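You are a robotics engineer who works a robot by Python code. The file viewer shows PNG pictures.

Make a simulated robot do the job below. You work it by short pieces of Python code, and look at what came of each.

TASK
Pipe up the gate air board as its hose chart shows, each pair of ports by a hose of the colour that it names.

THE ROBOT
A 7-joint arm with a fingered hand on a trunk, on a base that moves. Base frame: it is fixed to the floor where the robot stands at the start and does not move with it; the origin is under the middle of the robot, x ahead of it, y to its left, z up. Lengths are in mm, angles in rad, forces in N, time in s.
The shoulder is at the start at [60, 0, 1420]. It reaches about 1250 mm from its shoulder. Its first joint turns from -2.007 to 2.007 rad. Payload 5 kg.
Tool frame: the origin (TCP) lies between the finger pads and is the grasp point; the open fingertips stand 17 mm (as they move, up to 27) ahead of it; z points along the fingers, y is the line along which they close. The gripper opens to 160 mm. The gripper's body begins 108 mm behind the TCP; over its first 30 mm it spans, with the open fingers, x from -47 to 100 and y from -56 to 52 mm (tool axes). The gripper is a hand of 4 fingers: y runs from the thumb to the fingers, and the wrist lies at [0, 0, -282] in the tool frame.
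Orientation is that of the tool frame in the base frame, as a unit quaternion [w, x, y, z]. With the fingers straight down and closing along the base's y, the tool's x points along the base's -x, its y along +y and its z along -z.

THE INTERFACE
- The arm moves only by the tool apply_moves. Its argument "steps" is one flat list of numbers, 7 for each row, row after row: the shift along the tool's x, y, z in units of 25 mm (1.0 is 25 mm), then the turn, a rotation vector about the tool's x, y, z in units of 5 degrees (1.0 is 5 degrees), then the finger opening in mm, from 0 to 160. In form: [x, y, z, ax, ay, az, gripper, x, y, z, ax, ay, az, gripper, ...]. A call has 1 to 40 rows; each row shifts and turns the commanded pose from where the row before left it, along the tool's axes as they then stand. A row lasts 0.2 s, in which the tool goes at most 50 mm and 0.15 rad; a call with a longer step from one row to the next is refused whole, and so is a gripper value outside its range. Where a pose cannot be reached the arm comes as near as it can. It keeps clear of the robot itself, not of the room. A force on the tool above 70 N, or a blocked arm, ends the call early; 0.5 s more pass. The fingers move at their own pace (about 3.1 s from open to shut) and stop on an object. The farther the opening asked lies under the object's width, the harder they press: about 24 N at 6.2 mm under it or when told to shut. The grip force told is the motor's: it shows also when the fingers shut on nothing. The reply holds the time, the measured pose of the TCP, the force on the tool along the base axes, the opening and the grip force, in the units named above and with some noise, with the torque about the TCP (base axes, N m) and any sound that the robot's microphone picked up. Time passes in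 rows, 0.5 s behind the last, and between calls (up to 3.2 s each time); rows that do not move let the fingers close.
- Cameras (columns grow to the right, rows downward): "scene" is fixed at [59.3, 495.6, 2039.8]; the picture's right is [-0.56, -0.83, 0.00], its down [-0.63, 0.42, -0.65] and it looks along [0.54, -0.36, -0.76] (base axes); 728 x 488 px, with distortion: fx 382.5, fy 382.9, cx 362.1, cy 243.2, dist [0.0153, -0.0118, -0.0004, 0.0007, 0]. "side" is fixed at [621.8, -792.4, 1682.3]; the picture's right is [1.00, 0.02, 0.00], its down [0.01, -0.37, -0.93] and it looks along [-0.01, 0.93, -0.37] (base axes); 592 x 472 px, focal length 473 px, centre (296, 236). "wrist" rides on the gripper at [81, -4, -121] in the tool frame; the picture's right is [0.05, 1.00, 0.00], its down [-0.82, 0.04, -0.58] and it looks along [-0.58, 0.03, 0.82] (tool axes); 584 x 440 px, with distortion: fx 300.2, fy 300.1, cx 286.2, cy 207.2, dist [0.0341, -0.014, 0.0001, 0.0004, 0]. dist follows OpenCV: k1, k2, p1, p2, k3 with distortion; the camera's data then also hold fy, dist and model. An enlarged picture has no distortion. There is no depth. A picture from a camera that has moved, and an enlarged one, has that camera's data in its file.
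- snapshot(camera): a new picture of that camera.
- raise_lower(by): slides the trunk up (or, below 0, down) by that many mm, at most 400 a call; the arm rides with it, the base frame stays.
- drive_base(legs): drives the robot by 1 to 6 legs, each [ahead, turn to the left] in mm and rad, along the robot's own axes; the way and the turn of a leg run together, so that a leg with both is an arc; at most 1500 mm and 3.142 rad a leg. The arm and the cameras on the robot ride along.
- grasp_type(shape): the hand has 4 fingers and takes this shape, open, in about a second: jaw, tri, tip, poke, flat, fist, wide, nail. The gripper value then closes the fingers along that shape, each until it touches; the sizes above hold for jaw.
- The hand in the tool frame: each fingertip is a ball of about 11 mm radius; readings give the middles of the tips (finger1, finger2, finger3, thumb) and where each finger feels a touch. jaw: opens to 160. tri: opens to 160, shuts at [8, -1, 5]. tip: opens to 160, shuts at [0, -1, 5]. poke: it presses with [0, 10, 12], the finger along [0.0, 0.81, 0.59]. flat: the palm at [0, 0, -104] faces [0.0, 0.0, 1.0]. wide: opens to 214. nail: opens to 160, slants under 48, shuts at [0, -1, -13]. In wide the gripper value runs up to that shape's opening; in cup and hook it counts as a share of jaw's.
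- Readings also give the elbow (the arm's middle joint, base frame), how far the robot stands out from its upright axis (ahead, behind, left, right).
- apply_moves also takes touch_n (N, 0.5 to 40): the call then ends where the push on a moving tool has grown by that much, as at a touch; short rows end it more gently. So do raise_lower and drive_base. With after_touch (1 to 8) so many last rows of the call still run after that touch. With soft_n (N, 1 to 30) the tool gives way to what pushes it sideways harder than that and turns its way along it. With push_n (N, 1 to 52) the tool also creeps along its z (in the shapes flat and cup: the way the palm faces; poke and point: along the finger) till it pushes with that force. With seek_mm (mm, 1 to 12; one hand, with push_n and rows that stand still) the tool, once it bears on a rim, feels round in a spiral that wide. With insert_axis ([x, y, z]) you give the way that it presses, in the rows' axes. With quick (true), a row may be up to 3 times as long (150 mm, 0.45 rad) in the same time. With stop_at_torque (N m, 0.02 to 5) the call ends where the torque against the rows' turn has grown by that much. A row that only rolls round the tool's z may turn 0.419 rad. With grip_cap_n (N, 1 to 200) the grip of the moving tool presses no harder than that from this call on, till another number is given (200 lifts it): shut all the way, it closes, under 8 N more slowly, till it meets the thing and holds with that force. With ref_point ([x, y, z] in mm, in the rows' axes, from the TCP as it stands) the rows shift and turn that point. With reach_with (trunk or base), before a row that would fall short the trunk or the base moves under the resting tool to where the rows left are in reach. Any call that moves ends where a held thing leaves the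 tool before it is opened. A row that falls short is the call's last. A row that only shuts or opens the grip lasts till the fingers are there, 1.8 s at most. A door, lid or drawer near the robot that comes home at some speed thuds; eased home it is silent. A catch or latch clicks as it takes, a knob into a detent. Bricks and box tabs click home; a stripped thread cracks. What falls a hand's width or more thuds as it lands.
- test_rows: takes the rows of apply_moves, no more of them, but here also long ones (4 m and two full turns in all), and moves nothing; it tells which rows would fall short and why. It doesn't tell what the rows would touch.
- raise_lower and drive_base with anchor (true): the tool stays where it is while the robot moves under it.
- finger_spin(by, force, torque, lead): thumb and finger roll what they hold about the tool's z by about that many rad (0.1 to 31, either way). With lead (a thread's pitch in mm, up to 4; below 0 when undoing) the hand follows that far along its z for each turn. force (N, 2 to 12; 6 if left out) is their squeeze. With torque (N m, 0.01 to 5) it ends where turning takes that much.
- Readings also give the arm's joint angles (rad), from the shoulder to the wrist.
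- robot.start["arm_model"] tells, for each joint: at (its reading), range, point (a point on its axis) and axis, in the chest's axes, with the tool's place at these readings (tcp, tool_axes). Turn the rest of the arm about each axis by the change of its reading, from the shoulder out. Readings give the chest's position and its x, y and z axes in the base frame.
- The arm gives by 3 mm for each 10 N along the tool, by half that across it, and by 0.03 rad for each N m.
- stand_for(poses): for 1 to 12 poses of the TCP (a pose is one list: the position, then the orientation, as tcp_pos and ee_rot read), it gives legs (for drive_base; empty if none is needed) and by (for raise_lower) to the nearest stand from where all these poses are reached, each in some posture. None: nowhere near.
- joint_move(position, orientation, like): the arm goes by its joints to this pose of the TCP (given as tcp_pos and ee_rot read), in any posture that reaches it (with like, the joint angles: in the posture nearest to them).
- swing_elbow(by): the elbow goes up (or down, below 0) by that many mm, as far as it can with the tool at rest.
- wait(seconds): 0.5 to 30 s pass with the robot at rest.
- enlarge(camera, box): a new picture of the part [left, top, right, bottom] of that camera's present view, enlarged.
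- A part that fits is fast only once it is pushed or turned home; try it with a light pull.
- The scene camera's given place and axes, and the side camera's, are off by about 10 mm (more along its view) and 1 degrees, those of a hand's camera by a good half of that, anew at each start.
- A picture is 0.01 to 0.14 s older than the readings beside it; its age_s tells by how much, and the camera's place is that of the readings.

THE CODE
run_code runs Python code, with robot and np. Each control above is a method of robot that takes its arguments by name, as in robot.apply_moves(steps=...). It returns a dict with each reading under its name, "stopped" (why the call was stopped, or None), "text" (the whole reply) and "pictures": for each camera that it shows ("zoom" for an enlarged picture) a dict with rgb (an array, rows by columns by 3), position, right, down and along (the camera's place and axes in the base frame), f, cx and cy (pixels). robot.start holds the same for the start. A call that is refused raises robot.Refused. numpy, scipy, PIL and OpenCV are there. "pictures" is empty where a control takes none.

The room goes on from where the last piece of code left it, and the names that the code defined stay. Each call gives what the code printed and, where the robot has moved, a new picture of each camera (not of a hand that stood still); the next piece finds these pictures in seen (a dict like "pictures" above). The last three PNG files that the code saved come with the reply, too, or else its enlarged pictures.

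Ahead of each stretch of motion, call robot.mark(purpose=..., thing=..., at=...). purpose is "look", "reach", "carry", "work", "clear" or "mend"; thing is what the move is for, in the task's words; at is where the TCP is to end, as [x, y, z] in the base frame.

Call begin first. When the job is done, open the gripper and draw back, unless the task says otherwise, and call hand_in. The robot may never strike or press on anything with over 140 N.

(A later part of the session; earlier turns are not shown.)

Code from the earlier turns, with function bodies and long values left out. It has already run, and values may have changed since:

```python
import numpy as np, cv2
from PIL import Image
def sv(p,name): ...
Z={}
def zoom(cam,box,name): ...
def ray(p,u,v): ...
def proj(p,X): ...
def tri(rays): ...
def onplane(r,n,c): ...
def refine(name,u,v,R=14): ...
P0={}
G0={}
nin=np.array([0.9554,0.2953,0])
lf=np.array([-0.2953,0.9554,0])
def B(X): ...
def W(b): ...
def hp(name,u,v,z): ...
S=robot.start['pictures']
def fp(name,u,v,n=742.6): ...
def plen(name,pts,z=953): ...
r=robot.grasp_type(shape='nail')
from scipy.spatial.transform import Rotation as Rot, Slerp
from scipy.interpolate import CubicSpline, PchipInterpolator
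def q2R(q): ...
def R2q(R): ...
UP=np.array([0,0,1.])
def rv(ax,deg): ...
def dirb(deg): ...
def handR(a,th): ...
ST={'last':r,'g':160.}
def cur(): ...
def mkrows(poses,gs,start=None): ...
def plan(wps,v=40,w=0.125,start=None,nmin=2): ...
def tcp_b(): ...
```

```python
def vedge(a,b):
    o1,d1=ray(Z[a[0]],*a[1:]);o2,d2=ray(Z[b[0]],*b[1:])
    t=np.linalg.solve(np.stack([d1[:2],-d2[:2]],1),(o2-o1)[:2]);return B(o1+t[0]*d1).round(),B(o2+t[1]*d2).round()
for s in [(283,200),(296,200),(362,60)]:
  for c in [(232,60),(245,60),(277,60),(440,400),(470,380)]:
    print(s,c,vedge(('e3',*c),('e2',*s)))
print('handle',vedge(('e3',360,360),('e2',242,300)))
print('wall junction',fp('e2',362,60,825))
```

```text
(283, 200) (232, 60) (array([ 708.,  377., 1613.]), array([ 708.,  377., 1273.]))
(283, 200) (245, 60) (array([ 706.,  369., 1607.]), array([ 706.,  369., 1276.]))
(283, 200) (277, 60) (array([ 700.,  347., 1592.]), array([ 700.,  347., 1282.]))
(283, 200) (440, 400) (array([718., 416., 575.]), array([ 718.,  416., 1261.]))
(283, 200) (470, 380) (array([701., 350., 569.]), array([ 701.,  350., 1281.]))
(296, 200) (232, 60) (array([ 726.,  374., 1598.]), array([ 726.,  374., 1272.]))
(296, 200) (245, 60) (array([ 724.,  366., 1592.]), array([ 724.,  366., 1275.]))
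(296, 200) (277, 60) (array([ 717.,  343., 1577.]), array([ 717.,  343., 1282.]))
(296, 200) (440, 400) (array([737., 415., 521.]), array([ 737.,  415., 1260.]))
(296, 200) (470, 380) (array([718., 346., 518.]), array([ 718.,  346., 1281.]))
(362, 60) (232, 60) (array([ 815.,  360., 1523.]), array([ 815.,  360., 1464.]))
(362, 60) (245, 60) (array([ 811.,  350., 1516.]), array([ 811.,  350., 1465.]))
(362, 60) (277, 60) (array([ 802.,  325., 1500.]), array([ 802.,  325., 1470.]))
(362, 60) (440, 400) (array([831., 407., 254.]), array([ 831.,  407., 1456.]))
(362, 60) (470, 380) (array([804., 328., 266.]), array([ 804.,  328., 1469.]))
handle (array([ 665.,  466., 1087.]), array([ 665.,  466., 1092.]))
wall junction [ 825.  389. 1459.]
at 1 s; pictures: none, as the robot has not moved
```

```python
from scipy.optimize import least_squares
AM=robot.start['arm_model'];q0=np.array(AM['at']);PT=np.array(AM['point'],float);AX=np.array(AM['axis'],float);AX/=np.linalg.norm(AX,axis=1)[:,None];RG=np.array(AM['range'])
T0=np.array(AM['tcp'],float);R0m=np.array(AM['tool_axes'],float).T
def fk(q,ch=np.array([0.4,0.7,1419.5])):
    R=np.eye(3);t=np.zeros(3);pts=[]
    for i in range(7):
        pts.append(R@PT[i]+t+ch)
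        Ri=Rot.from_rotvec(AX[i]*(q[i]-q0[i])).as_matrix()
        t=t+R@(PT[i]-Ri@PT[i]);R=R@Ri
    return R@T0+t+ch,R@R0m,np.array(pts)
def ik(p,R,qi,wm=0.02,ch=np.array([0.4,0.7,1419.5])):
    mid=RG.mean(1);hw=(RG[:,1]-RG[:,0])/2
    def f(q):
        a,b,_=fk(q,ch);return np.r_[(a-p)/100,Rot.from_matrix(R.T@b).as_rotvec()*3,wm*((q-mid)/hw)**3]
    s=least_squares(f,np.clip(qi,RG[:,0]+.01,RG[:,1]-.01),bounds=(RG[:,0],RG[:,1]));return s.x,np.linalg.norm(s.fun[:6])
for nm,p,R in [('g2',W([450,-62,965]),handR(lf,32)),('b3',W([641,-72,965]),handR(lf,32)),('b1',W([394,270,965]),handR(lf,32)),('y1',W([650,235,965]),handR(lf,32)),('TO',W([725,-243,1091]),handR(nin,32)),('UI',W([725,252,1315]),handR(nin,32)),('S1r',W([725,252,1094]),rv(nin,70)@handR(nin,32)),('back',W([500,0,965]),handR(-nin,32)),('right',W([500,0,965]),handR(-lf,32))]:
    q,e=ik(p,R,q0);print(nm,q.round(2),round(e,3),B(fk(q)[2][3]).round(),B(fk(q)[2][5]).round())
```

```text
g2 [ 1.15  1.56  1.03  2.26 -1.43  0.78 -2.55] 0.0 [ 155. -508. 1401.] [ 450. -211. 1204.]
b3 [ 0.93  1.78  1.31  1.83 -1.35  1.07 -2.66] 0.0 [ 258. -462. 1304.] [ 641. -221. 1204.]
b1 [-0.92  1.   -0.22  2.42 -0.94 -0.86 -1.77] 0.0 [ 425.  232. 1652.] [ 394.  121. 1204.]
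y1 [ 0.36  1.56  1.11  1.87 -1.41  0.62 -2.1 ] 0.0 [ 476. -293. 1405.] [ 650.   86. 1204.]
TO [-0.01  0.77 -0.14  2.05 -0.97 -0.36 -0.92] 0.0 [ 417. -131. 1750.] [ 576. -243. 1330.]
UI [-0.21  0.5   0.71  1.98 -1.26  0.59 -0.06] 0.0 [ 328.  -13. 1841.] [ 576.  252. 1554.]
S1r [-0.93  1.2  -0.61  2.05  2.48  1.64 -2.9 ] 0.0 [ 459.  245. 1567.] [ 576.   28. 1176.]
back [-0.61  1.06 -0.34  1.9   0.45  0.84  1.22] 0.0 [ 496.  110. 1627.] [ 649.   -0. 1204.]
right [-0.92  1.   -0.28  2.19 -0.88  0.34  1.33] 0.0 [ 424.  233. 1653.] [ 500.  149. 1204.]
at 1 s; pictures: none, as the robot has not moved
```

```python
LOG=[]
def show(r,keys=('time','tcp_pos','ft_force','wrist_torque','width','grasp_force','fingertips','joint angles','elbow')):
    print('stopped:',r.get('stopped'),'| B',B(r['tcp_pos']).round(1));print({k:r.get(k) for k in keys})
    ex=[l for l in r['text'].split('\n') if not l.split(':')[0] in ('time','tcp_pos','ee_rot','ft_force','wrist_torque','width','grasp_force','shape','fingertips','joint angles','elbow','trunk travel left (down, up)','robot x, y, heading','stands out','chest position','chest axes')]
    if ex: print(ex)
def do(rows,quiet=False,**kw):
    r=robot.apply_moves(steps=rows,**kw);ST['last']=r;ST['g']=rows[-1];LOG.append(r)
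    if not quiet: show(r)
    return r
def go(wps,g=None,v=40,w=0.125,test=True,quiet=False,gfrom=0,**kw):
    ps=plan(wps,v,w);g=ST['g'] if g is None else g
    rows=mkrows(ps,[ST['g'] if i<gfrom else g for i in range(len(ps))])
    if test:
        t=robot.test_rows(steps=rows)['text']
        if not t.startswith('every row'): print('NOT MOVED',t);return None
    r=do(rows,quiet,**kw)
    if not quiet: print('err',(B(r['tcp_pos'])-B(wps[-1][0])).round(1),np.degrees(Rot.from_matrix(q2R(r['ee_rot'])@wps[-1][1].T).as_rotvec()).round(2))
    return r
r=go([(W([540,-170,1270]),handR(dirb(20),32))],g=26)
V=[dict(r=robot.start,p=robot.start['pictures']['wrist']),dict(r=r,p=r['pictures']['wrist'])]
uv=proj(S['side'],r['tcp_pos']);print(uv);zoom('side',[int(uv[0]-110),int(uv[1]-110),int(uv[0]+50),int(uv[1]+30)],'e2')
uv=proj(S['scene'],r['tcp_pos']);zoom('scene',[int(uv[0]-70),int(uv[1]-80),int(uv[0]+110),int(uv[1]+40)],'e3')
zoom('wrist',[150,60,450,286],'e4')
```

```text
stopped: None | B [ 538.4 -170.4 1271. ]
{'time': 6.7, 'tcp_pos': [564.7, -3.8, 1271.0], 'ft_force': [0.5, -0.2, 0.6], 'wrist_torque': [0.0, 0.01, -0.01], 'width': 26.0, 'grasp_force': 0.1, 'fingertips': [[29.6, 122.5, -13.4], [0.1, 23.0, -12.1], [-29.7, 122.6, -13.7], [-0.1, -25.6, -14.1]], 'joint angles': [1.18, 0.387, 1.056, 2.452, 0.607, 0.136, -3.03], 'elbow': [173.8, -177.5, 1875.4]}
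["joints allow a turn about the tool's z of: [6.283, -1.745]"]
err [-1.6 -0.4  1. ] [-0.22 -0.05  0.01]
Traceback (most recent call last):
  File "code12", line 21, in <module>
    V=[dict(r=robot.start,p=robot.start['pictures']['wrist']),dict(r=r,p=r['pictures']['wrist'])]
                                                                         ~~~~~~~~~~~~~^^^^^^^^^
KeyError: 'wrist'
at 7 s; pictures: scene, wrist, side
```

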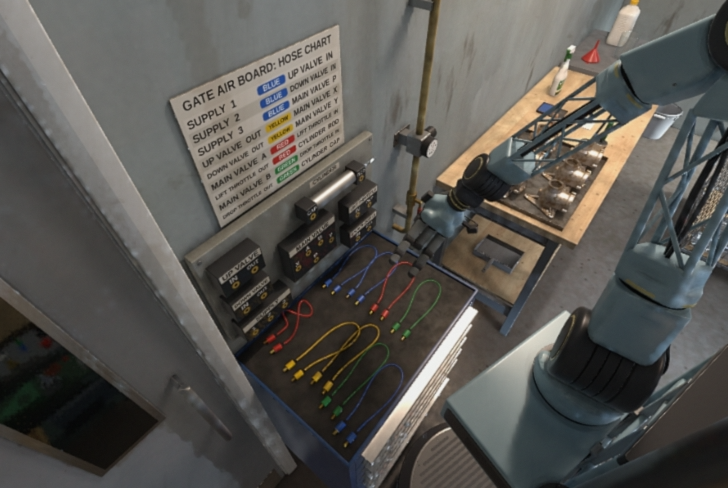

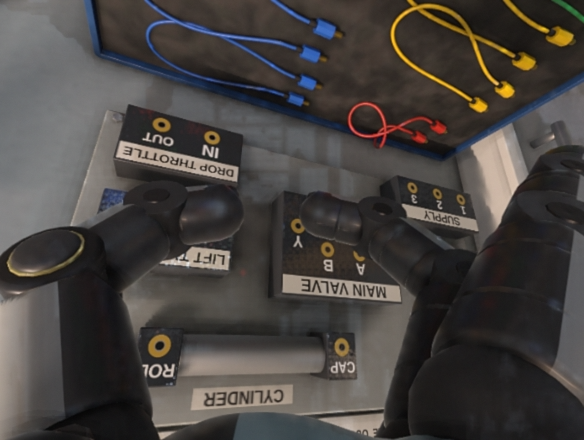

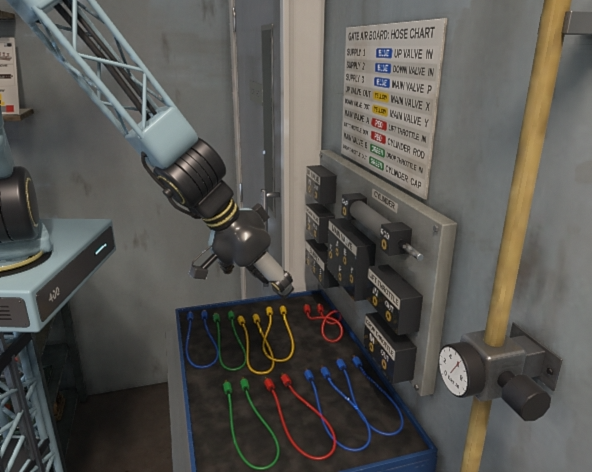

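```python
print(r['pictures'].keys(), r['text'])
V=[dict(r=robot.start,p=robot.start['pictures']['wrist']),dict(r=r,p=seen['wrist'])]
uv=proj(S['side'],r['tcp_pos']);print(uv);zoom('side',[int(uv[0]-110),int(uv[1]-100),int(uv[0]+30),int(uv[1]+20)],'e2')
uv=proj(S['scene'],r['tcp_pos']);zoom('scene',[int(uv[0]-40),int(uv[1]-60),int(uv[0]+80),int(uv[1]+40)],'e3')
zoom('wrist',[130,110,420,320],'e4')
```

```text
dict_keys([]) time: 6.7
tcp_pos: [564.7, -3.8, 1271.0]
ee_rot: [0.261, -0.307, 0.911, 0.086]
ft_force: [0.5, -0.2, 0.6]
wrist_torque: [0.0, 0.01, -0.01]
width: 26.0
grasp_force: 0.1
shape: nail
fingertips: [[29.6, 122.5, -13.4], [0.1, 23.0, -12.1], [-29.7, 122.6, -13.7], [-0.1, -25.6, -14.1]]
joint angles: [1.18, 0.387, 1.056, 2.452, 0.607, 0.136, -3.03]
elbow: [173.8, -177.5, 1875.4]
joints allow a turn about the tool's z of: [6.283, -1.745]
trunk travel left (down, up): [-775.0, 215.0]
robot x, y, heading: [0.6, 3.3, -0.005]
stands out: [608.0, 310.0, 350.0, 350.0]
chest position: [0.3, 0.9, 1419.9]
chest axes: [[1.0, 0.0, -0.0001], [0.0, 1.0, -0.0002], [0.0001, 0.0002, 1.0]]
[271.88761415 282.6039381 ]
at 7 s; pictures: e2.png, e3.png, e4.png
```

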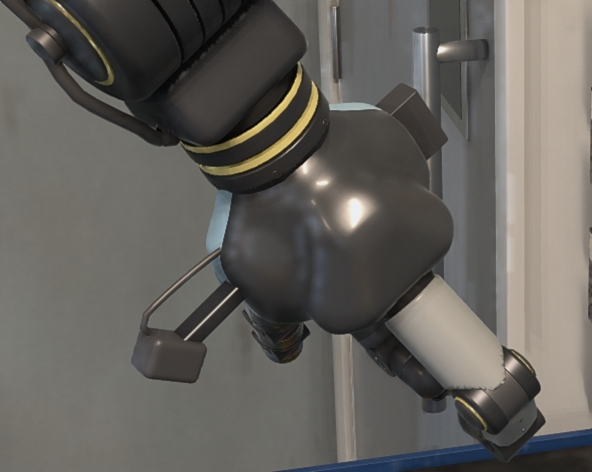

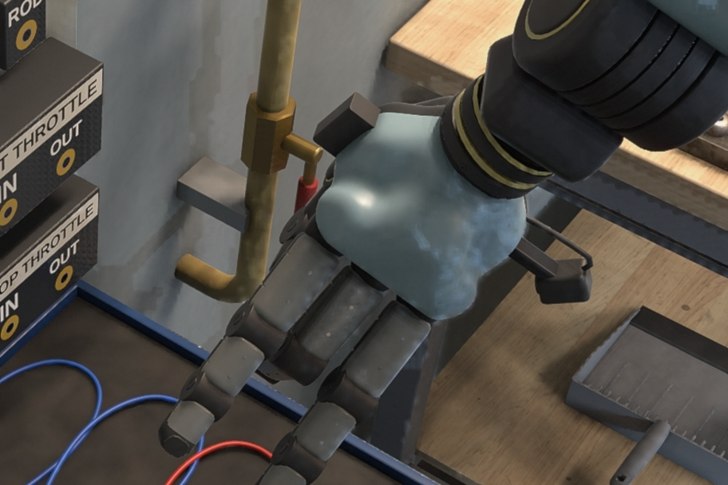

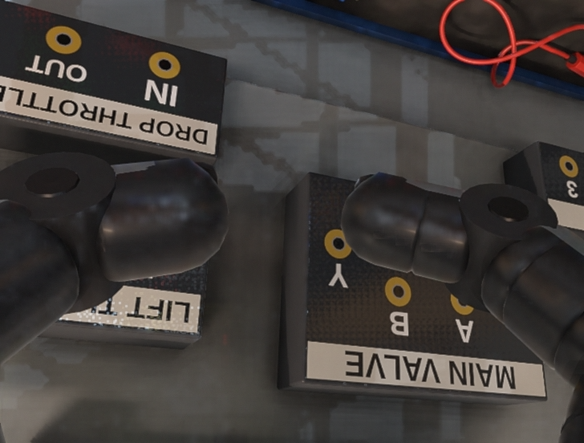

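```python
SZ={'scene':(728,488),'side':(592,472),'wrist':(584,440)}
def nominal(cam): return robot.snapshot(camera=cam)['pictures'][cam]
def zoomat(cam,X,p=None,k=6,name=None):
    p=p if p is not None else nominal(cam)
    u,v=proj(p,X);w,h=SZ[cam];a,b=w/k/2,h/k/2
    if not(0<u<w and 0<v<h): return None
    u=min(max(u,a),w-a);v=min(max(v,b),h-b)
    z=robot.enlarge(camera=cam,box=[int(u-a),int(v-b),int(u+a),int(v+b)])['pictures']['zoom']
    if name: Z[name]=z;sv(z,name+'.png')
    return z
def ringfind(z,uv,rmax):
    im=z['rgb'].astype(np.float32);im=cv2.GaussianBlur(im,(0,0),1.0)
    s=(im[...,0]+im[...,1])/2-im[...,2]
    hsv=cv2.cvtColor(im.astype(np.uint8),cv2.COLOR_RGB2HSV)
    m=((s>32)&(hsv[...,0]>12)&(hsv[...,0]<32)).astype(np.uint8)
    cs,hi=cv2.findContours(m,cv2.RETR_CCOMP,cv2.CHAIN_APPROX_NONE);best=None
    for i,c in enumerate(cs):
        if hi[0][i][3]!=-1 or hi[0][i][2]==-1 or len(c)<20: continue
        e=cv2.fitEllipse(c);d=np.hypot(e[0][0]-uv[0],e[0][1]-uv[1])
        fill=cv2.contourArea(c)/(np.pi*e[1][0]*e[1][1]/4)
        pts=c[:,0,:]-np.array(e[0]);t=np.radians(e[2]);a=pts@[np.cos(t),np.sin(t)]/(e[1][0]/2);b=pts@[-np.sin(t),np.cos(t)]/(e[1][1]/2)
        if d<rmax and np.std(np.hypot(a,b))<0.07 and (best is None or d<best[0]): best=(d,e)
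    return None if best is None else (best[1][0][0]+.5,best[1][0][1]+.5,best[1][1])
OBS=[]
def camonly(z): return {k:v for k,v in z.items() if k!='rgb'}
def see_ports(cam,Pest,corr=lambda c,z:z,keys=None,tol=20):
    p=corr(cam,nominal(cam));out=[]
    for k in keys or Pest:
        if (Pest[k]-p['position'])@p['along']<30: continue
        z=zoomat(cam,Pest[k],p,k=6 if cam!='wrist' else 4)
        if z is None: continue
        zc=corr(cam,z);uv=proj(zc,Pest[k]);D=(Pest[k]-p['position'])@p['along']
        f=ringfind(z,uv,tol*z['f']/D)
        if f is None: continue
        OBS.append(dict(cam=cam,k=k,z=camonly(z),uv=f[:2],t=ST['last']['time']));out.append((k,np.round((np.array(f[:2])-uv)*D/z['f'],1).tolist(),round(max(f[2])*D/z['f'],1)))
    return out
for cam in ['scene','side','wrist']: print(cam,see_ports(cam,P0))
zoom('wrist',[260,0,560,160],'w1a')
zoom('wrist',[330,85,460,165],'w1b')
```

```text
scene [('UI', [2.9, 4.3], np.float64(19.8)), ('UO', [3.2, 4.2], np.float64(19.4)), ('DI', [3.3, 4.5], np.float64(20.1)), ('DO', [3.3, 4.3], np.float64(20.0)), ('S1', [2.5, 5.4], np.float64(22.9)), ('S2', [3.2, 4.6], np.float64(20.2)), ('S3', [3.5, 4.6], np.float64(20.1)), ('X', [3.2, 4.8], np.float64(19.6)), ('A', [3.5, 5.0], np.float64(19.2)), ('B', [3.4, 5.1], np.float64(19.3)), ('Y', [3.8, 5.0], np.float64(19.0)), ('P', [3.2, 5.4], np.float64(19.2)), ('CAP', [3.0, 5.0], np.float64(18.9)), ('ROD', [2.7, 5.8], np.float64(19.1)), ('LI', [3.4, 5.0], np.float64(18.8)), ('LO', [3.5, 5.2], np.float64(19.1)), ('TI', [3.6, 4.9], np.float64(19.1)), ('TO', [3.5, 5.7], np.float64(19.0))]
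side [('UI', [4.0, -2.7], np.float64(18.4)), ('DO', [4.4, -2.9], np.float64(18.4)), ('S3', [4.8, -2.4], np.float64(18.6)), ('X', [4.8, -2.3], np.float64(19.1)), ('A', [4.4, -2.5], np.float64(18.7)), ('B', [4.4, -2.7], np.float64(18.8)), ('Y', [4.6, -2.6], np.float64(18.9)), ('P', [4.4, -2.8], np.float64(18.7)), ('CAP', [4.4, -2.8], np.float64(18.8)), ('ROD', [4.4, -3.6], np.float64(19.1)), ('LI', [5.2, -2.8], np.float64(19.6)), ('LO', [4.5, -3.9], np.float64(19.8)), ('TI', [4.8, -3.7], np.float64(20.6)), ('TO', [4.5, -3.2], np.float64(20.2))]
wrist [('S1', [-16.3, 5.7], np.float64(19.1)), ('S2', [-15.5, 6.2], np.float64(19.2)), ('S3', [-14.6, 6.6], np.float64(19.2)), ('B', [-11.2, 6.5], np.float64(19.9)), ('CAP', [-10.2, 4.8], np.float64(20.8)), ('ROD', [-9.6, 8.0], np.float64(22.5)), ('TI', [-12.8, 9.3], np.float64(20.2)), ('TO', [-12.7, 9.1], np.float64(21.7))]
at 7 s; pictures: w1a.png, w1b.png
```

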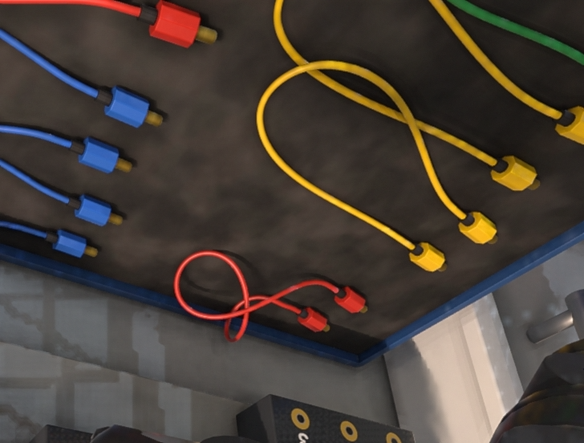

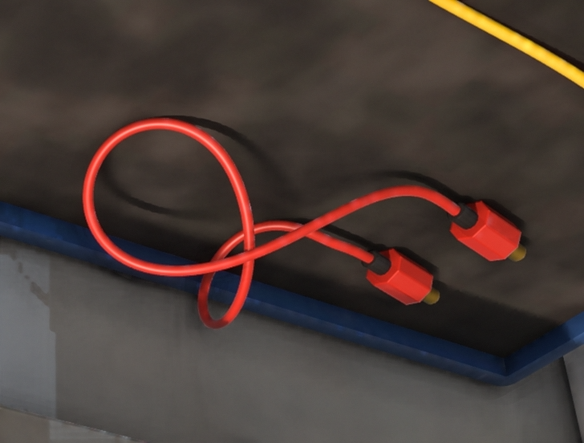

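```python
def cmask(rgb,c):
    hsv=cv2.cvtColor(cv2.GaussianBlur(rgb,(0,0),0.7),cv2.COLOR_RGB2HSV).astype(int);H,Sa,Va=hsv[...,0],hsv[...,1],hsv[...,2]
    if c=='r': m=((H<8)|(H>170))&(Sa>100)&(Va>75)
    if c=='b': m=(H>100)&(H<122)&(Sa>95)&(Va>70)
    if c=='g': m=(H>50)&(H<85)&(Sa>85)&(Va>55)
    if c=='y': m=(H>17)&(H<32)&(Sa>140)&(Va>100)
    return m.astype(np.uint8)
def blob(z,uv,c,D,tol=22):
    s=z['f']/D;k=max(3,int(10*s)|1)
    m=cv2.morphologyEx(cmask(z['rgb'],c),cv2.MORPH_CLOSE,np.ones((3,3),np.uint8))
    m=cv2.morphologyEx(m,cv2.MORPH_OPEN,cv2.getStructuringElement(cv2.MORPH_ELLIPSE,(k,k)))
    n,lab,st,ce=cv2.connectedComponentsWithStats(m)
    if n<2: return None
    d=np.linalg.norm(ce[1:]+.5-uv,axis=1);i=d.argmin()
    x,y,w,h,a=st[i+1]
    if d[i]>tol*s or x==0 or y==0 or x+w>=m.shape[1] or y+h>=m.shape[0]: return None
    return ce[i+1]+.5,a/s/s
for cam in ['scene','side','wrist']:
    p=nominal(cam);out=[]
    for k,X in G0.items():
        Xs=X+(np.array([0,-12,6]) if cam=='wrist' else 0)
        z=zoomat(cam,Xs,p)
        if z is None: continue
        D=(X-p['position'])@p['along'];b=blob(z,proj(z,Xs),k[0],D)
        if b is None or b[1]<200: continue
        OBS.append(dict(cam=cam,k=k,z=camonly(z),uv=b[0],t=6.7,s=1.0));out.append((k,np.round((b[0]-proj(z,X))*D/z['f'],1).tolist(),int(b[1])))
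    print(cam,out)
w0=S['wrist'];big=dict(w0);big['rgb']=cv2.resize(w0['rgb'],None,fx=4,fy=4,interpolation=cv2.INTER_CUBIC)
for a in ['f','fy','cx','cy']: big[a]=w0[a]*4
out=[]
for k,X in G0.items():
    D=(X-w0['position'])@w0['along'];uv=proj(big,X+[0,-10,0])
    if not(0<uv[0]<2336 and 0<uv[1]<1760): continue
    b=blob(big,uv,k[0],D)
    if b is None: continue
    OBS.append(dict(cam='wrist',k=k,z=camonly(big),uv=b[0],t=0,s=2.0));out.append((k,np.round((b[0]-proj(big,X))*D/big['f'],1).tolist(),int(b[1])))
print(out)
p,R=cur();tips=np.array(ST['last']['fingertips'])
z=zoomat('wrist',p+R@tips[1],k=6,name='t1');print(proj(z,p+R@tips[1]),z['f']/np.linalg.norm(p+R@tips[1]-z['position'])*11)
z=zoomat('wrist',p+R@tips[3],k=6,name='t2');print(proj(z,p+R@tips[3]),z['f']/np.linalg.norm(p+R@tips[3]-z['position'])*13)
```

```text
scene [('r1a', [4.6, 4.4], 400), ('r1b', [4.5, 4.6], 411), ('y1a', [4.6, 3.7], 417), ('y1b', [4.1, 3.8], 424), ('y2a', [4.5, 2.6], 397), ('y2b', [5.0, 1.7], 385), ('g1a', [4.5, 2.8], 428), ('g1b', [4.1, 2.9], 402), ('b1a', [4.3, 2.4], 394), ('b1b', [4.7, 2.6], 393), ('b2a', [5.4, 3.8], 354), ('r2a', [4.4, 2.6], 357), ('r2b', [4.9, 2.6], 375), ('g2a', [4.9, 2.8], 355), ('g2b', [4.7, 1.9], 354)]
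side [('r1a', [4.9, -4.8], 246), ('r1b', [4.7, -4.2], 249), ('y1a', [4.3, -5.8], 251), ('y1b', [4.3, -6.1], 245), ('y2a', [3.7, -6.1], 245), ('y2b', [3.4, -5.0], 253), ('g1a', [4.5, -4.2], 240), ('g1b', [3.7, -5.3], 223), ('b1a', [4.4, -4.7], 221), ('b1b', [4.2, -4.8], 219), ('b2a', [4.3, -5.0], 315), ('b2b', [3.9, -4.9], 307), ('b3a', [3.9, -4.2], 318), ('b3b', [3.6, -4.9], 307), ('r2a', [3.1, -4.4], 331), ('r2b', [3.2, -3.6], 328), ('g2a', [3.4, -3.5], 302), ('g2b', [3.3, -4.8], 306)]
wrist [('r1a', [-15.2, 8.7], 328), ('r1b', [-15.1, 8.3], 327), ('y1a', [-15.1, 9.4], 357), ('y1b', [-15.0, 10.2], 373), ('y2a', [-14.9, 10.2], 412), ('y2b', [-16.0, 10.4], 432), ('b2a', [-13.5, 9.3], 396), ('b2b', [-13.2, 9.0], 420), ('b3a', [-13.2, 8.6], 440), ('b3b', [-12.3, 9.4], 451)]
[('r1a', [-24.1, 2.0], 604), ('b2b', [-20.8, 2.7], 588), ('b3a', [-20.6, 3.0], 577), ('b3b', [-19.0, 2.8], 579), ('r2a', [-18.8, 3.0], 670), ('r2b', [-19.3, 3.2], 658), ('g2a', [-19.0, 2.9], 542)]
[294.1691826  223.07474938] 144.5843582686258
[294.58389605 224.83083633] 172.91985776900503
at 7 s; pictures: t1.png, t2.png
```

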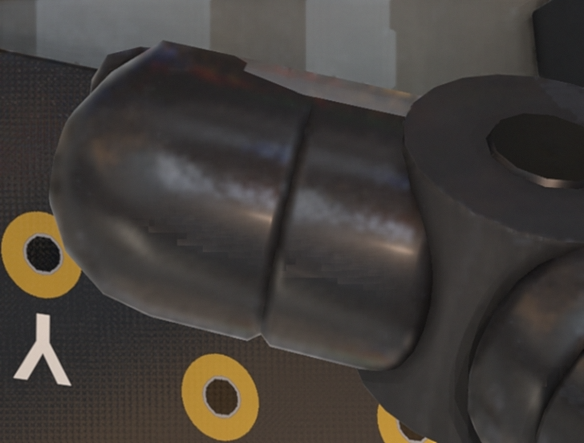

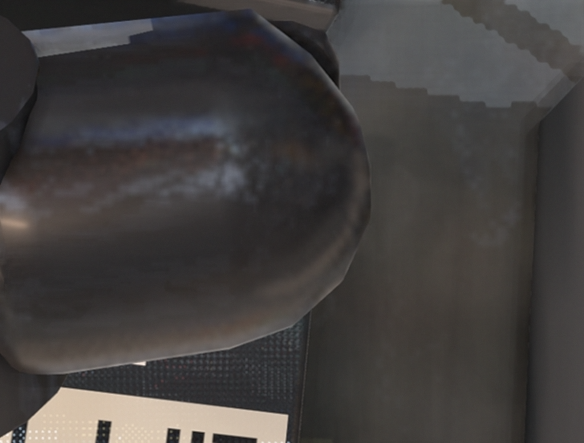

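```python
KN=[dict(cam='wrist',X=p+R@tips[1],z=camonly(Z['t1']),uv=np.array([197,180.]),s=0.7),dict(cam='wrist',X=p+R@tips[3],z=camonly(Z['t2']),uv=np.array([197,185.]),s=0.7)]
CAL={c:np.zeros(6) for c in SZ}
def corr(cam,z,c=None):
    c=CAL[cam] if c is None else c
    M=np.stack([z['right'],z['down'],z['along']],1);M2=M@Rot.from_rotvec(np.radians(c[3:])).as_matrix()
    o=dict(z);o['position']=np.array(z['position'])+M@c[:3];o['right'],o['down'],o['along']=M2.T;return o
PE={**{k:v.copy() for k,v in P0.items()},**{k:v.copy() for k,v in G0.items()}}
def BA(verbose=True):
    keys=[k for k in PE if sum(o['k']==k for o in OBS)>=1];idx={k:i for i,k in enumerate(keys)}
    cams=list(SZ);pk=[k for k in keys if k in P0];gk=[k for k in keys if k in G0]
    ts=sorted({o['t'] for o in OBS if o['cam']=='wrist'});ti={t:i for i,t in enumerate(ts)}
    pre=[]
    for o in OBS+KN:
        z=o['z'];M=np.stack([z['right'],z['down'],z['along']],1);_,d=ray(z,*o['uv']);d=M.T@d
        pre.append((cams.index(o['cam']),idx.get(o.get('k'),-1),M,np.array(z['position'],float),d[:2]/d[2],o.get('s',0.4),o.get('X',np.zeros(3)),ti[o['t']] if o['cam']=='wrist' and 'X' not in o else -1))
    ci,pi,Ms,Cs,ds,ss,Xk,tt=[np.array(a) for a in zip(*pre)]
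    nk=len(keys);Xp=np.array([PE[k] for k in keys])
    def f(x,parts=False):
        c=x[:18].reshape(3,6);X=x[18:18+3*nk].reshape(-1,3);ex=x[18+3*nk:18+3*nk+3];dv=np.vstack([x[21+3*nk:].reshape(-1,6),np.zeros(6)])
        cc=c[ci]+dv[tt];Xw=np.where(pi[:,None]>=0,X[pi],Xk)
        Y=np.einsum('nji,nj->ni',Ms,Xw-Cs)-cc[:,:3];Y=Rot.from_rotvec(np.radians(cc[:,3:])).inv().apply(Y)
        e=(Y[:,:2]/Y[:,2:]-ds)*Y[:,2:]
        if parts: return e
        n=np.array([np.cos(ex[0]),np.sin(ex[0]),0])
        pl=[(X[idx[k]]@n-ex[1])/0.3 for k in pk]+[(X[idx[k]][2]-ex[2])/0.5 for k in gk]
        return np.r_[(e/ss[:,None]).ravel(),(c/np.array([[10,10,15,1,1,1],[10,10,15,1,1,1],[6,6,8,.6,.6,.6]])).ravel(),pl,(dv[:-1]/[.3,.3,.3,.08,.08,.08]).ravel(),((X-Xp)/100).ravel()]
    x0=np.r_[np.concatenate([CAL[c] for c in cams]),Xp.ravel(),np.arctan2(nin[1],nin[0]),742,958,np.zeros(6*len(ts))]
    s=least_squares(f,x0,loss='soft_l1',f_scale=2,x_scale='jac');x=s.x
    for i,c in enumerate(cams): CAL[c]=x[6*i:6*i+6]
    for k in keys: PE[k]=x[18+3*idx[k]:21+3*idx[k]]
    e=f(x,True);C=np.linalg.pinv(s.jac.T@s.jac);sd_=np.sqrt(np.diag(C))
    ex=x[18+3*nk:21+3*nk]
    if verbose:
        for i,c in enumerate(cams): print(c,CAL[c].round(2),'rms',np.sqrt((e[ci==i]**2).mean()).round(2),'max',np.abs(e[ci==i]).max().round(1))
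        print('board yaw',np.degrees(ex[0]).round(2),'face',ex[1].round(1),'plug z',ex[2].round(1),'sd',sd_[18:21].round(1),sd_[18+3*nk+2].round(1))
    return ex
ex=BA()
for k in PE: print(k,B(PE[k]).round(1),end='; ')
```

```text
scene [  2.43   4.42 -10.16   0.87  -0.4   -0.14] rms 0.15 max 0.5
side [ 5.76 -5.62  4.55  0.12 -0.52 -0.39] rms 0.24 max 0.6
wrist [ 4.31  1.89 -2.67 -0.43  1.23 -0.06] rms 0.33 max 0.9
board yaw 17.58 face 743.3 plug z 974.9 sd [2.5 4.9 1.4] 3.1
UI [ 741.5  255.  1325.4]; UO [ 741.9  199.1 1325.3]; DI [ 741.5  255.1 1215.7]; DO [ 741.8  199.4 1215.8]; S1 [ 741.7  258.5 1106.1]; S2 [ 741.8  202.5 1106.4]; S3 [ 742.2  147.8 1106.3]; X [ 742.7   76.  1205.7]; A [ 743.    33.1 1231.5]; B [ 743.4  -16.8 1231.5]; Y [ 743.7  -59.6 1205.6]; P [ 743.2    8.3 1177.7]; CAP [ 743.3   -1.9 1346.2]; ROD [ 744.8 -201.2 1345.9]; LI [ 744.6 -181.2 1215.5]; LO [ 745.  -240.8 1215.5]; TI [ 744.6 -181.  1106.1]; TO [ 745.  -240.6 1105.9]; r1a [764.9 212.3 975. ]; r1b [726.9 220.1 975. ]; y1a [657.3 232.5 974.8]; y1b [617.9 237.6 974.9]; y2a [573.  208.2 974.9]; y2b [530.5 208.5 975. ]; g1a [507.2 242.1 975. ]; g1b [465.5 241.4 975. ]; b1a [434.2 265.9 975. ]; b1b [394.6 268.3 975. ]; b2a [770.6 -53.3 974.8]; b2b [729.8 -52.4 974.9]; b3a [682.9 -71.9 974.9]; b3b [642.5 -72.2 974.9]; r2a [587.2 -73.4 975. ]; r2b [546.7 -78.4 975. ]; g2a [492.7 -63.4 975. ]; g2b [453.8 -64.1 975. ];
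at 7 s; pictures: none, as the robot has not moved
```

```python
def setframe(ex):
    global nin,lf,FACE,ZP
    nin=np.array([np.cos(ex[0]),np.sin(ex[0]),0]);lf=np.array([-nin[1],nin[0],0]);FACE=ex[1];ZP=ex[2]
setframe(ex)
from scipy.ndimage import distance_transform_edt as edt, map_coordinates
def sdf(z,c):
    m=cmask(z['rgb'],c);return edt(1-m)-edt(m)
zf=[corr('scene',Z['f1']),corr('side',Z['f2'])];DT=[sdf(z,'r') for z in zf];zw=corr('wrist',Z['w1b'])
pts=[(457,210),(425,192),(390,193),(350,207),(310,229),(270,248),(225,264),(175,271),(130,260),(100,232),(88,192),(100,153),(130,128),(165,124),(205,138),(235,175),(248,220),(247,275),(235,310),(218,325),(204,300),(215,262),(240,236),(275,227),(320,237),(370,260)]
C=[];prev=None
for q in pts:
    o,d=ray(zw,*q);zs=np.arange(ZP-8,ZP+70,.25);X=o+np.outer((zs-o[2])/d[2],d)
    cost=sum(map_coordinates(D,(proj(z,X)-.5).T[::-1],order=1,cval=99) for z,D in zip(zf,DT))
    i=cost.argmin();C.append(X[i]);s=np.linalg.norm(np.diff(np.array(C),axis=0),axis=1).sum()
    print(q,B(X[i]).round(1),round(cost[i],1),round(s))
R1C=np.array(C)
```

```text
(457, 210) [714.8 180.5 982.4] -7.4 0
(425, 192) [721.8 173.5 970.9] -11.7 15
(390, 193) [721.4 153.6 978.4] -10.1 36
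(350, 207) [725.9 136.2 987.7] -11.6 57
(310, 229) [762.8 153.  966.9] -11.8 102
(270, 248) [ 742.   109.  1004.4] -14.2 164
(225, 264) [764.8 107.  997.4] -11.8 188
(175, 271) [ 745.4   65.1 1026.2] -12.6 242
(130, 260) [ 773.5   67.3 1001.9] -12.3 279
(100, 232) [775.8  55.6 990.7] -10.7 296
(88, 192) [769.9  46.9 978.4] -11.8 312
(100, 153) [758.7  45.5 968.4] -13.1 327
(130, 128) [743.7  48.9 966.9] -4.4 342
(165, 124) [736.2  59.3 967.2] -11.0 355
(205, 138) [730.8  73.  973.2] -12.8 371
(235, 175) [732.9  87.4 983.9] -11.5 389
(248, 220) [741.1  98.9 995.2] -12.2 407
(247, 275) [ 756.5  109.8 1007.2] -11.3 430
(235, 310) [ 772.2  116.3 1011.9] -8.7 447
(218, 325) [ 786.   119.2 1009.9] -3.3 461
(204, 300) [ 755.8   86.4 1026.2] -9.0 509
(215, 262) [769.6 106.4 993.4] -10.4 550
(240, 236) [749.5 102.  995.9] -9.9 570
(275, 227) [767.6 138.7 967.2] -7.6 621
(320, 237) [764.3 159.5 967.9] -15.7 642
(370, 260) [ 693.3  104.7 1043.7] -18.0 759
at 7 s; pictures: none, as the robot has not moved
```

```python
from scipy.interpolate import splprep,splev
tck,_=splprep(np.array(pts,float).T,s=10);uu=np.linspace(0,1,120);dense=np.array(splev(uu,tck)).T
zs=np.arange(ZP-7,ZP+60,.25);XX=[];CC=[]
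for q in dense:
    o,d=ray(zw,*q);X=o+np.outer((zs-o[2])/d[2],d);XX.append(X)
    CC.append(sum(np.clip(map_coordinates(D,(proj(z,X)-.5).T[::-1],order=1,cval=99),-4,15) for z,D in zip(zf,DT)))
T=(zs[:,None]-zs[None])**2*0.5;acc=CC[0]+(zs-ZP)**2;bk=[]
for c in CC[1:]:
    m=acc[None]+T;bk.append(m.argmin(1));acc=m.min(1)+c
i=(acc+(zs-ZP)**2).argmin();path=[i]
for b in bk[::-1]: i=b[i];path.append(i)
path=path[::-1];R1C=np.array([XX[j][i] for j,i in enumerate(path)])
sl=np.r_[0,np.cumsum(np.linalg.norm(np.diff(R1C,axis=0),axis=1))]
for j in range(0,120,4): print(j,B(R1C[j]).round(1),round(CC[j][path[j]],1),round(sl[j]))
```

```text
0 [722.6 190.8 973.4] -4.4 0
4 [720.9 173.4 971.7] -7.9 18
8 [721.4 154.4 978.2] -8.0 39
12 [725.1 140.1 985.2] -8.0 55
16 [730.4 128.5 992.4] -8.0 70
20 [736.7 118.1 999.2] -8.0 84
24 [ 743.9  108.1 1004.7] -8.0 97
28 [ 751.8   98.4 1008.2] -8.0 110
32 [ 760.2   88.9 1008.7] -8.0 123
36 [ 768.    78.4 1006.4] -8.0 136
40 [ 774.9   68.2 1000.2] -8.0 150
44 [776.5  57.4 992.2] -8.0 164
48 [771.6  48.2 982.7] -8.0 178
52 [763.2  44.6 972.9] -8.0 192
56 [751.3  45.6 967.9] -4.3 205
60 [739.3  51.3 967.9] -1.5 219
64 [733.   62.6 969.4] -8.0 232
68 [728.9  72.8 976.4] -8.0 245
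72 [730.7  84.1 983.4] -8.0 259
76 [736.2  93.7 991.4] -8.0 273
80 [744.3 101.6 999.4] -8.0 286
84 [ 755.   109.  1006.2] -8.0 301
88 [ 769.5  115.9 1011.2] -7.4 318
92 [ 795.9  126.1 1000.7] 2.9 349
96 [799.1 125.5 981.4] -8.0 369
100 [790.5 128.  969.7] -8.0 384
104 [775.1 129.8 967.9] 0.8 400
108 [766.1 139.5 968.2] -6.7 414
112 [761.4 153.4 970.7] -8.0 429
116 [761.  170.7 972.7] -8.0 447
at 7 s; pictures: none, as the robot has not moved
```

```python
robot.mark(purpose='reach',thing='blue hose plug',at=[float(x) for x in PE['b1a'].round()])
r=robot.grasp_type(shape='tip');ST['last']=r;ST['g']=160.;show(r)
zoomat('scene',PE['b1a']+[0,-15,0],corr('scene',nominal('scene')),k=8,name='g1')
zoomat('side',PE['b1a'],corr('side',nominal('side')),k=6,name='g2')
```

```text
stopped: None | B [ 537.6 -174.9 1270.1]
{'time': 7.6, 'tcp_pos': [565.3, -4.3, 1270.1], 'ft_force': [-0.6, -0.2, 1.0], 'wrist_torque': [0.0, -0.03, 0.01], 'width': 148.8, 'grasp_force': 0.1, 'fingertips': [[29.6, 122.5, -13.4], [0.7, 86.7, 6.6], [-29.7, 122.6, -13.7], [0.0, -86.9, 5.4]], 'joint angles': [1.182, 0.389, 1.056, 2.452, 0.607, 0.138, -3.03], 'elbow': [173.4, -178.0, 1874.6]}
at 8 s; pictures: scene, wrist, side, g1.png, g2.png
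```

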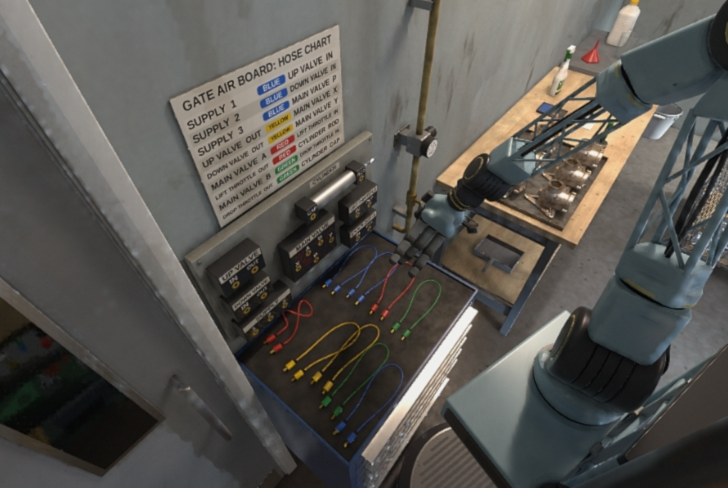

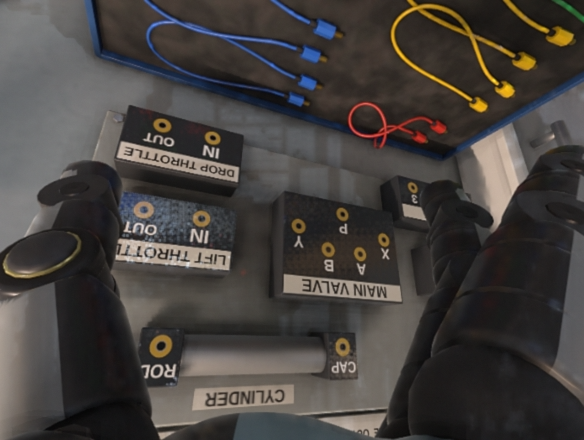

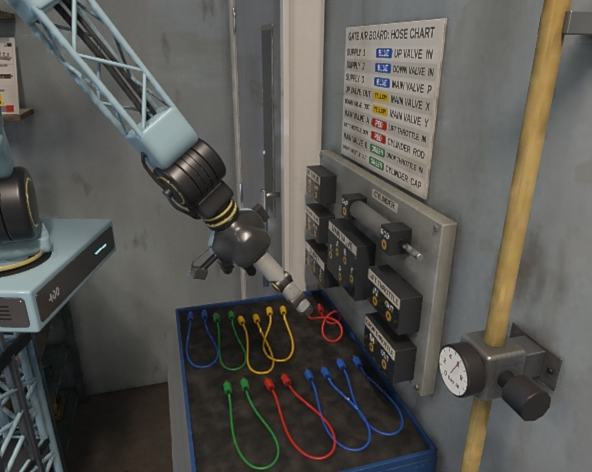

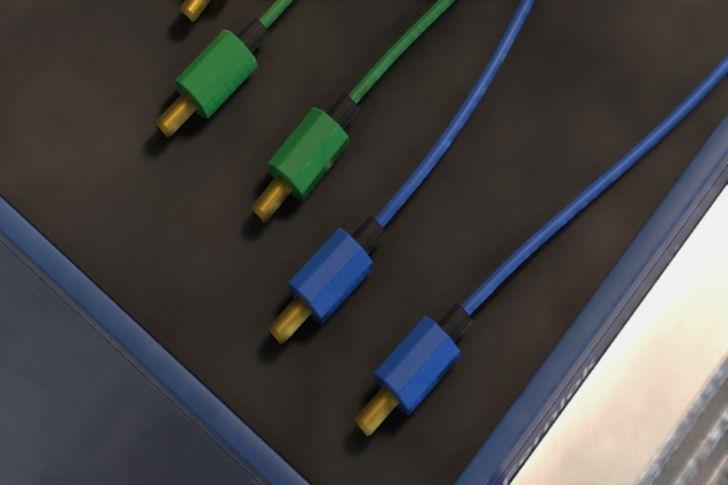

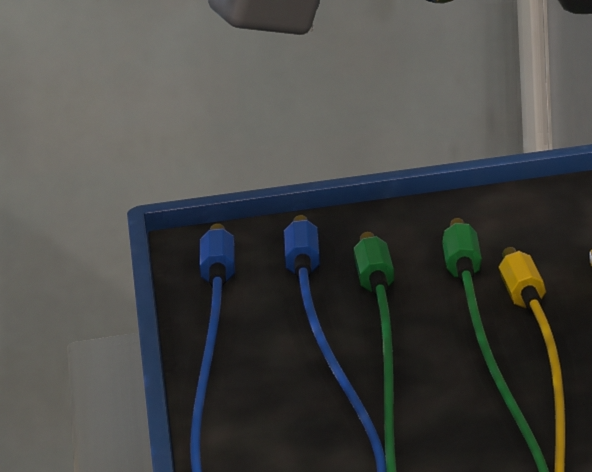

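```python
from scipy.optimize import minimize
DIM=dict(L=24.,R=8.66,SL=13.5,SR=3.2,BL=9.5,BR=4.2)
def plugpts(c,a,roll=0,dim=None,up=None):
    d=dim or DIM;up=UP if up is None else up
    e1=np.cross(up,a);e1/=np.linalg.norm(e1);e2=np.cross(a,e1)
    def ring(s,r,n,ph): t=ph+np.arange(n)*2*np.pi/n;return c+s*a+r*(np.outer(np.cos(t),e1)+np.outer(np.sin(t),e2))
    h=d['L']/2;ph=np.pi/8+np.radians(roll)
    return np.vstack([ring(h,d['R'],8,ph),ring(-h,d['R'],8,ph)]),np.vstack([ring(h,d['SR'],16,0),ring(h+d['SL'],d['SR'],16,0)]),np.vstack([ring(-h,d['BR'],16,0),ring(-h-d['BL'],d['BR'],16,0)])
def render(z,c,a,roll=0,dim=None,roi=None,up=None):
    x0,y0,x1,y1=roi;im=np.zeros((y1-y0,x1-x0),np.uint8)
    b,s,t=[cv2.convexHull(np.round((proj(z,P)-.5-[x0,y0])*16).astype(np.int32)) for P in plugpts(c,a,roll,dim,up)]
    cv2.fillConvexPoly(im,b,255,cv2.LINE_8,4);cv2.fillConvexPoly(im,s,255,cv2.LINE_8,4)
    if (z['position']-c)@a<-12: cv2.fillConvexPoly(im,t,0,cv2.LINE_8,4)
    return im
def pmask(rgb,c):
    hsv=cv2.cvtColor(cv2.GaussianBlur(rgb,(0,0),0.8),cv2.COLOR_RGB2HSV).astype(int);H,Sa,Va=hsv[...,0],hsv[...,1],hsv[...,2]
    br=(H>12)&(H<32)&(Sa>95)&(Va>55)
    if c=='r': m=((H<8)|(H>170))&(Sa>110)&(Va>55)
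    if c=='b': m=(H>100)&(H<122)&(Sa>100)&(Va>50)
    if c=='g': m=(H>50)&(H<85)&(Sa>90)&(Va>40)
    if c=='y': m=br
    m=cv2.morphologyEx((m|br).astype(np.uint8),cv2.MORPH_CLOSE,cv2.getStructuringElement(cv2.MORPH_ELLIPSE,(7,7)))
    cs,_=cv2.findContours(m,cv2.RETR_CCOMP,cv2.CHAIN_APPROX_NONE)
    return m
def fitplug(zs,col,model,x0,step,occ=None,iters=2,prior=None,up=None):
    x=np.array(x0,float);step=np.array(step,float);ms=[pmask(z['rgb'],col) for z in zs]
    for it in range(iters):
        c,a,ro,dim=model(x);data=[]
        for j,(z,m) in enumerate(zip(zs,ms)):
            s=z['f']/((c-z['position'])@z['along']);uv=proj(z,np.vstack(plugpts(c,a,ro,dim,up)));mg=(7 if it==0 else 2.5)*s
            roi=[int(max(0,uv[:,0].min()-mg)),int(max(0,uv[:,1].min()-mg)),int(min(m.shape[1],uv[:,0].max()+mg)),int(min(m.shape[0],uv[:,1].max()+mg))]
            wt=(edt(render(z,c,a,ro,dim,roi,up)==0)<mg).astype(np.float32)
            if occ is not None and occ[j] is not None: wt*=1-occ[j][roi[1]:roi[3],roi[0]:roi[2]]
            data.append((z,roi,wt*(1-2*m[roi[1]:roi[3],roi[0]:roi[2]].astype(np.float32)),s,(wt*m[roi[1]:roi[3],roi[0]:roi[2]]).sum()))
        def f(y):
            c,a,ro,dim=model(y);return sum(((render(z,c,a,ro,dim,roi,up)>0)*w).sum()/s/s+b/s/s for z,roi,w,s,b in data)+(prior(y) if prior else 0)
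        sc_=1 if it==0 else .4
        o=minimize(f,x,method='Nelder-Mead',options=dict(initial_simplex=np.vstack([x,x+np.diag(step*sc_)]),xatol=.02,fatol=.05,maxfev=900));x=o.x
    return x,o.fun
def draw(z,c,a,ro=0,dim=None,im=None,up=None,colr=(255,255,255)):
    im=z['rgb'].copy() if im is None else im
    for P in plugpts(c,a,ro,dim,up): cv2.polylines(im,[cv2.convexHull(np.round((proj(z,P)-.5)*16).astype(np.int32))],True,colr,1,cv2.LINE_AA,4)
    return im
zs=[corr('scene',Z['g1']),corr('side',Z['g2'])];ims=[z['rgb'].copy() for z in zs]
for k in ['b1a','b1b','g1b','g1a']:
    b=B(PE[k])
    md=lambda x:(W([x[0],x[1],ZP]),dirb(x[2]),0,dict(DIM,L=x[3],R=x[4],SL=x[5],SR=x[6]))
    x,fv=fitplug(zs,k[0],md,[b[0],b[1],90,24,8.6,13.5,3.2],[2,2,6,1,.5,1,.4],iters=3);print(k,x.round(2),round(fv,1))
    for z,im in zip(zs,ims): draw(z,*md(x),im=im)
Image.fromarray(ims[0]).save('o1.png');Image.fromarray(ims[1]).save('o2.png')
z=zs[1]
for q in [(149,231),(400,199)]: print('rim foot',B(onplane(ray(z,*q),UP,ZP-8)).round(1))
print('rim top',B(onplane(ray(z,146,214),lf,B(onplane(ray(z,149,231),UP,ZP-8))[1])).round(1))
print(see_ports('wrist',{k:PE[k] for k in P0},corr,tol=6))
```

```text
b1a [435.68 263.14  86.4   22.97   8.43  14.45   3.4 ] 202.8
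b1b [396.31 265.73  86.9   23.77   8.44  14.58   3.42] 199.2
g1b [466.96 238.53  90.36  23.38   8.35  14.39   2.98] 186.3
g1a [508.68 238.74  86.66  23.8    8.41  14.29   3.18] 182.7
rim foot [366.6 303.5 966.9]
rim foot [488.3 300.7 966.9]
rim top [366.  303.5 976.5]
[('S3', [0.7, 1.0], np.float64(19.6)), ('X', [0.7, 1.2], np.float64(20.2)), ('A', [0.7, 1.2], np.float64(20.1)), ('B', [0.6, 1.1], np.float64(19.8)), ('Y', [0.5, 1.1], np.float64(19.4)), ('P', [0.5, 1.1], np.float64(19.4)), ('CAP', [0.7, 1.4], np.float64(21.1)), ('ROD', [0.2, 1.2], np.float64(22.4)), ('LI', [0.4, 1.0], np.float64(19.4)), ('LO', [0.3, 1.0], np.float64(20.2)), ('TI', [0.3, 0.9], np.float64(20.2)), ('TO', [0.3, 1.0], np.float64(21.3))]
at 8 s; pictures: o1.png, o2.png
```

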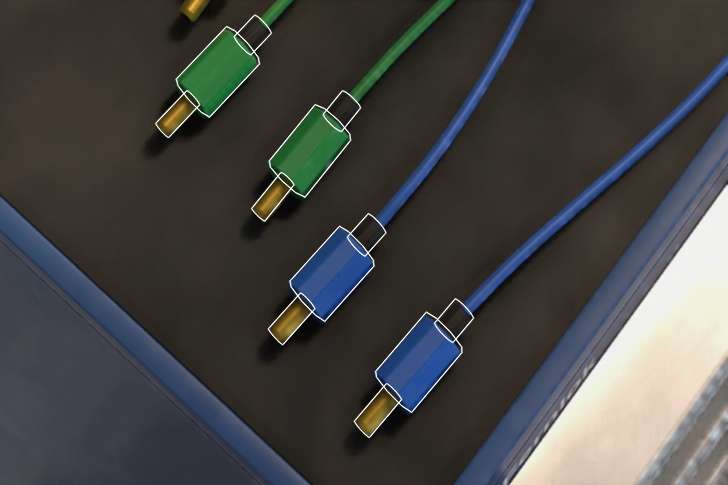

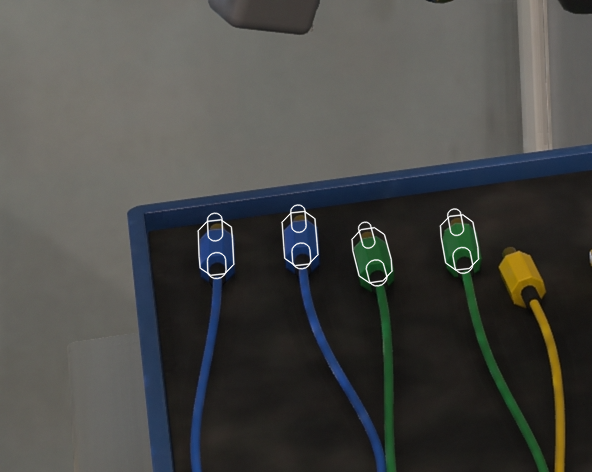

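```python
DIM.update(L=24.,R=8.55,SL=14.2,SR=3.25)
OBS=[o for o in OBS if not(o['k'] in G0 and o['cam']=='side')]
OBS=[o for o in OBS if not(o['cam']=='wrist' and o['t']==6.7 and o['k'] in P0 and o['k'] not in('S1','S2'))]
def addplugs(cam,keys,yaw={},show_=False):
    p=corr(cam,nominal(cam));out=[]
    for k in keys:
        if (PE[k]-p['position'])@p['along']<30: continue
        z=zoomat(cam,PE[k],p,k=6 if cam!='wrist' else min(6,max(2,(PE[k]-p['position'])@p['along']/60)))
        if z is None: continue
        zc=corr(cam,z);b=B(PE[k]);md=lambda x:(W([x[0],x[1],b[2]]),dirb(x[2]),0,DIM)
        x,fv=fitplug([zc],k[0],md,[b[0],b[1],YAW.get(k,90)],[2,2,6])
        if fv<70:
            OBS.append(dict(cam=cam,k=k,z=camonly(z),uv=proj(zc,md(x)[0]),t=ST['last']['time'],s=0.5))
            if cam=='scene': YAW[k]=x[2]
        out.append((k,(x[:2]-b[:2]).round(1).tolist(),round(x[2],1),int(fv)))
    return out
YAW={}
OBS=[o for o in OBS if not(o['k'] in G0 and o['cam']=='scene' and o['k'][:2] not in('r2',))]
print(addplugs('scene',[k for k in G0 if k[:2]!='r2']))
print(addplugs('side',list(G0)))
ex=BA();setframe(ex)
FL=np.diag([-1.,-1,1])
def graspR(a,th=38,sk=6,ro=5,flip=True):
    s=-1 if flip else 1
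    return rv(a,s*ro)@rv(UP,s*sk)@handR(a,th)@(FL if flip else np.eye(3))
a=dirb(YAW['b1a']);Rg=graspR(a)
ph=PE['b1a']-4.5*a+UP*75-a*15
ps=plan([(ph,Rg)]);print(len(ps),robot.test_rows(steps=mkrows(ps,[24]*len(ps)))['text'])
```

```text
[('r1a', [0.1, 0.0], np.float64(79.4), 26), ('r1b', [-0.1, 0.1], np.float64(78.0), 20), ('y1a', [0.2, 0.5], np.float64(83.9), 40), ('y1b', [0.0, 0.3], np.float64(83.1), 39), ('y2a', [0.4, 1.1], np.float64(90.3), 32), ('y2b', [0.3, 1.1], np.float64(94.6), 22), ('g1a', [-0.4, 0.5], np.float64(85.7), 23), ('g1b', [-0.2, 0.8], np.float64(90.7), 39), ('b1a', [-0.7, 0.1], np.float64(86.1), 42), ('b1b', [-0.2, 0.8], np.float64(86.9), 54), ('b2a', [0.5, 1.3], np.float64(87.9), 61), ('b2b', [0.4, 0.9], np.float64(87.6), 168), ('b3a', [0.4, 1.1], np.float64(90.0), 145), ('b3b', [0.3, 1.6], np.float64(90.2), 194), ('g2a', [0.0, 1.9], np.float64(89.9), 76), ('g2b', [-0.3, 2.2], np.float64(90.3), 82)]
[('r1a', [-1.3, -9.4], np.float64(78.3), 51), ('r1b', [1.4, 2.0], np.float64(72.1), 314), ('y1a', [-0.6, -8.2], np.float64(82.2), 54), ('y1b', [-0.6, -8.2], np.float64(82.1), 53), ('y2a', [-0.1, -8.0], np.float64(89.5), 45), ('y2b', [0.1, -7.5], np.float64(94.5), 49), ('g1a', [-0.6, -8.4], np.float64(86.7), 42), ('g1b', [-0.3, -9.7], np.float64(89.4), 41), ('b1a', [-0.6, -8.5], np.float64(86.1), 36), ('b1b', [-0.3, -9.2], np.float64(86.5), 47), ('b2a', [0.0, -6.7], np.float64(88.3), 29), ('b2b', [-0.1, -6.4], np.float64(88.2), 38), ('b3a', [0.1, -6.2], np.float64(90.1), 31), ('b3b', [-0.0, -6.3], np.float64(89.9), 39), ('r2a', [0.0, -5.6], np.float64(96.8), 32), ('r2b', [0.4, -5.5], np.float64(97.0), 38), ('g2a', [0.1, -6.3], np.float64(89.3), 28), ('g2b', [-0.2, -6.6], np.float64(89.6), 29)]
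scene [  0.9    1.42 -10.47   0.74  -0.32  -0.08] rms 0.19 max 0.7
side [ 4.9  -3.71  6.97  0.31 -0.47 -0.27] rms 0.14 max 0.5
wrist [ 4.41  1.82 -2.43 -0.47  1.19 -0.02] rms 0.36 max 1.0
board yaw 17.43 face 743.0 plug z 973.5 sd [2.4 4.9 1.3] 3.0
20 every row is in reach
fingertips at the last pose, as now bent (base frame): [[458.0, 395.0, 1091.0], [429.0, 380.0, 1054.0], [467.0, 349.0, 1053.0], [251.0, 355.0, 1039.0]]
at 8 s; pictures: scene, wrist, side, 210_zoom.png, 211_zoom.png, 212_zoom.png
```

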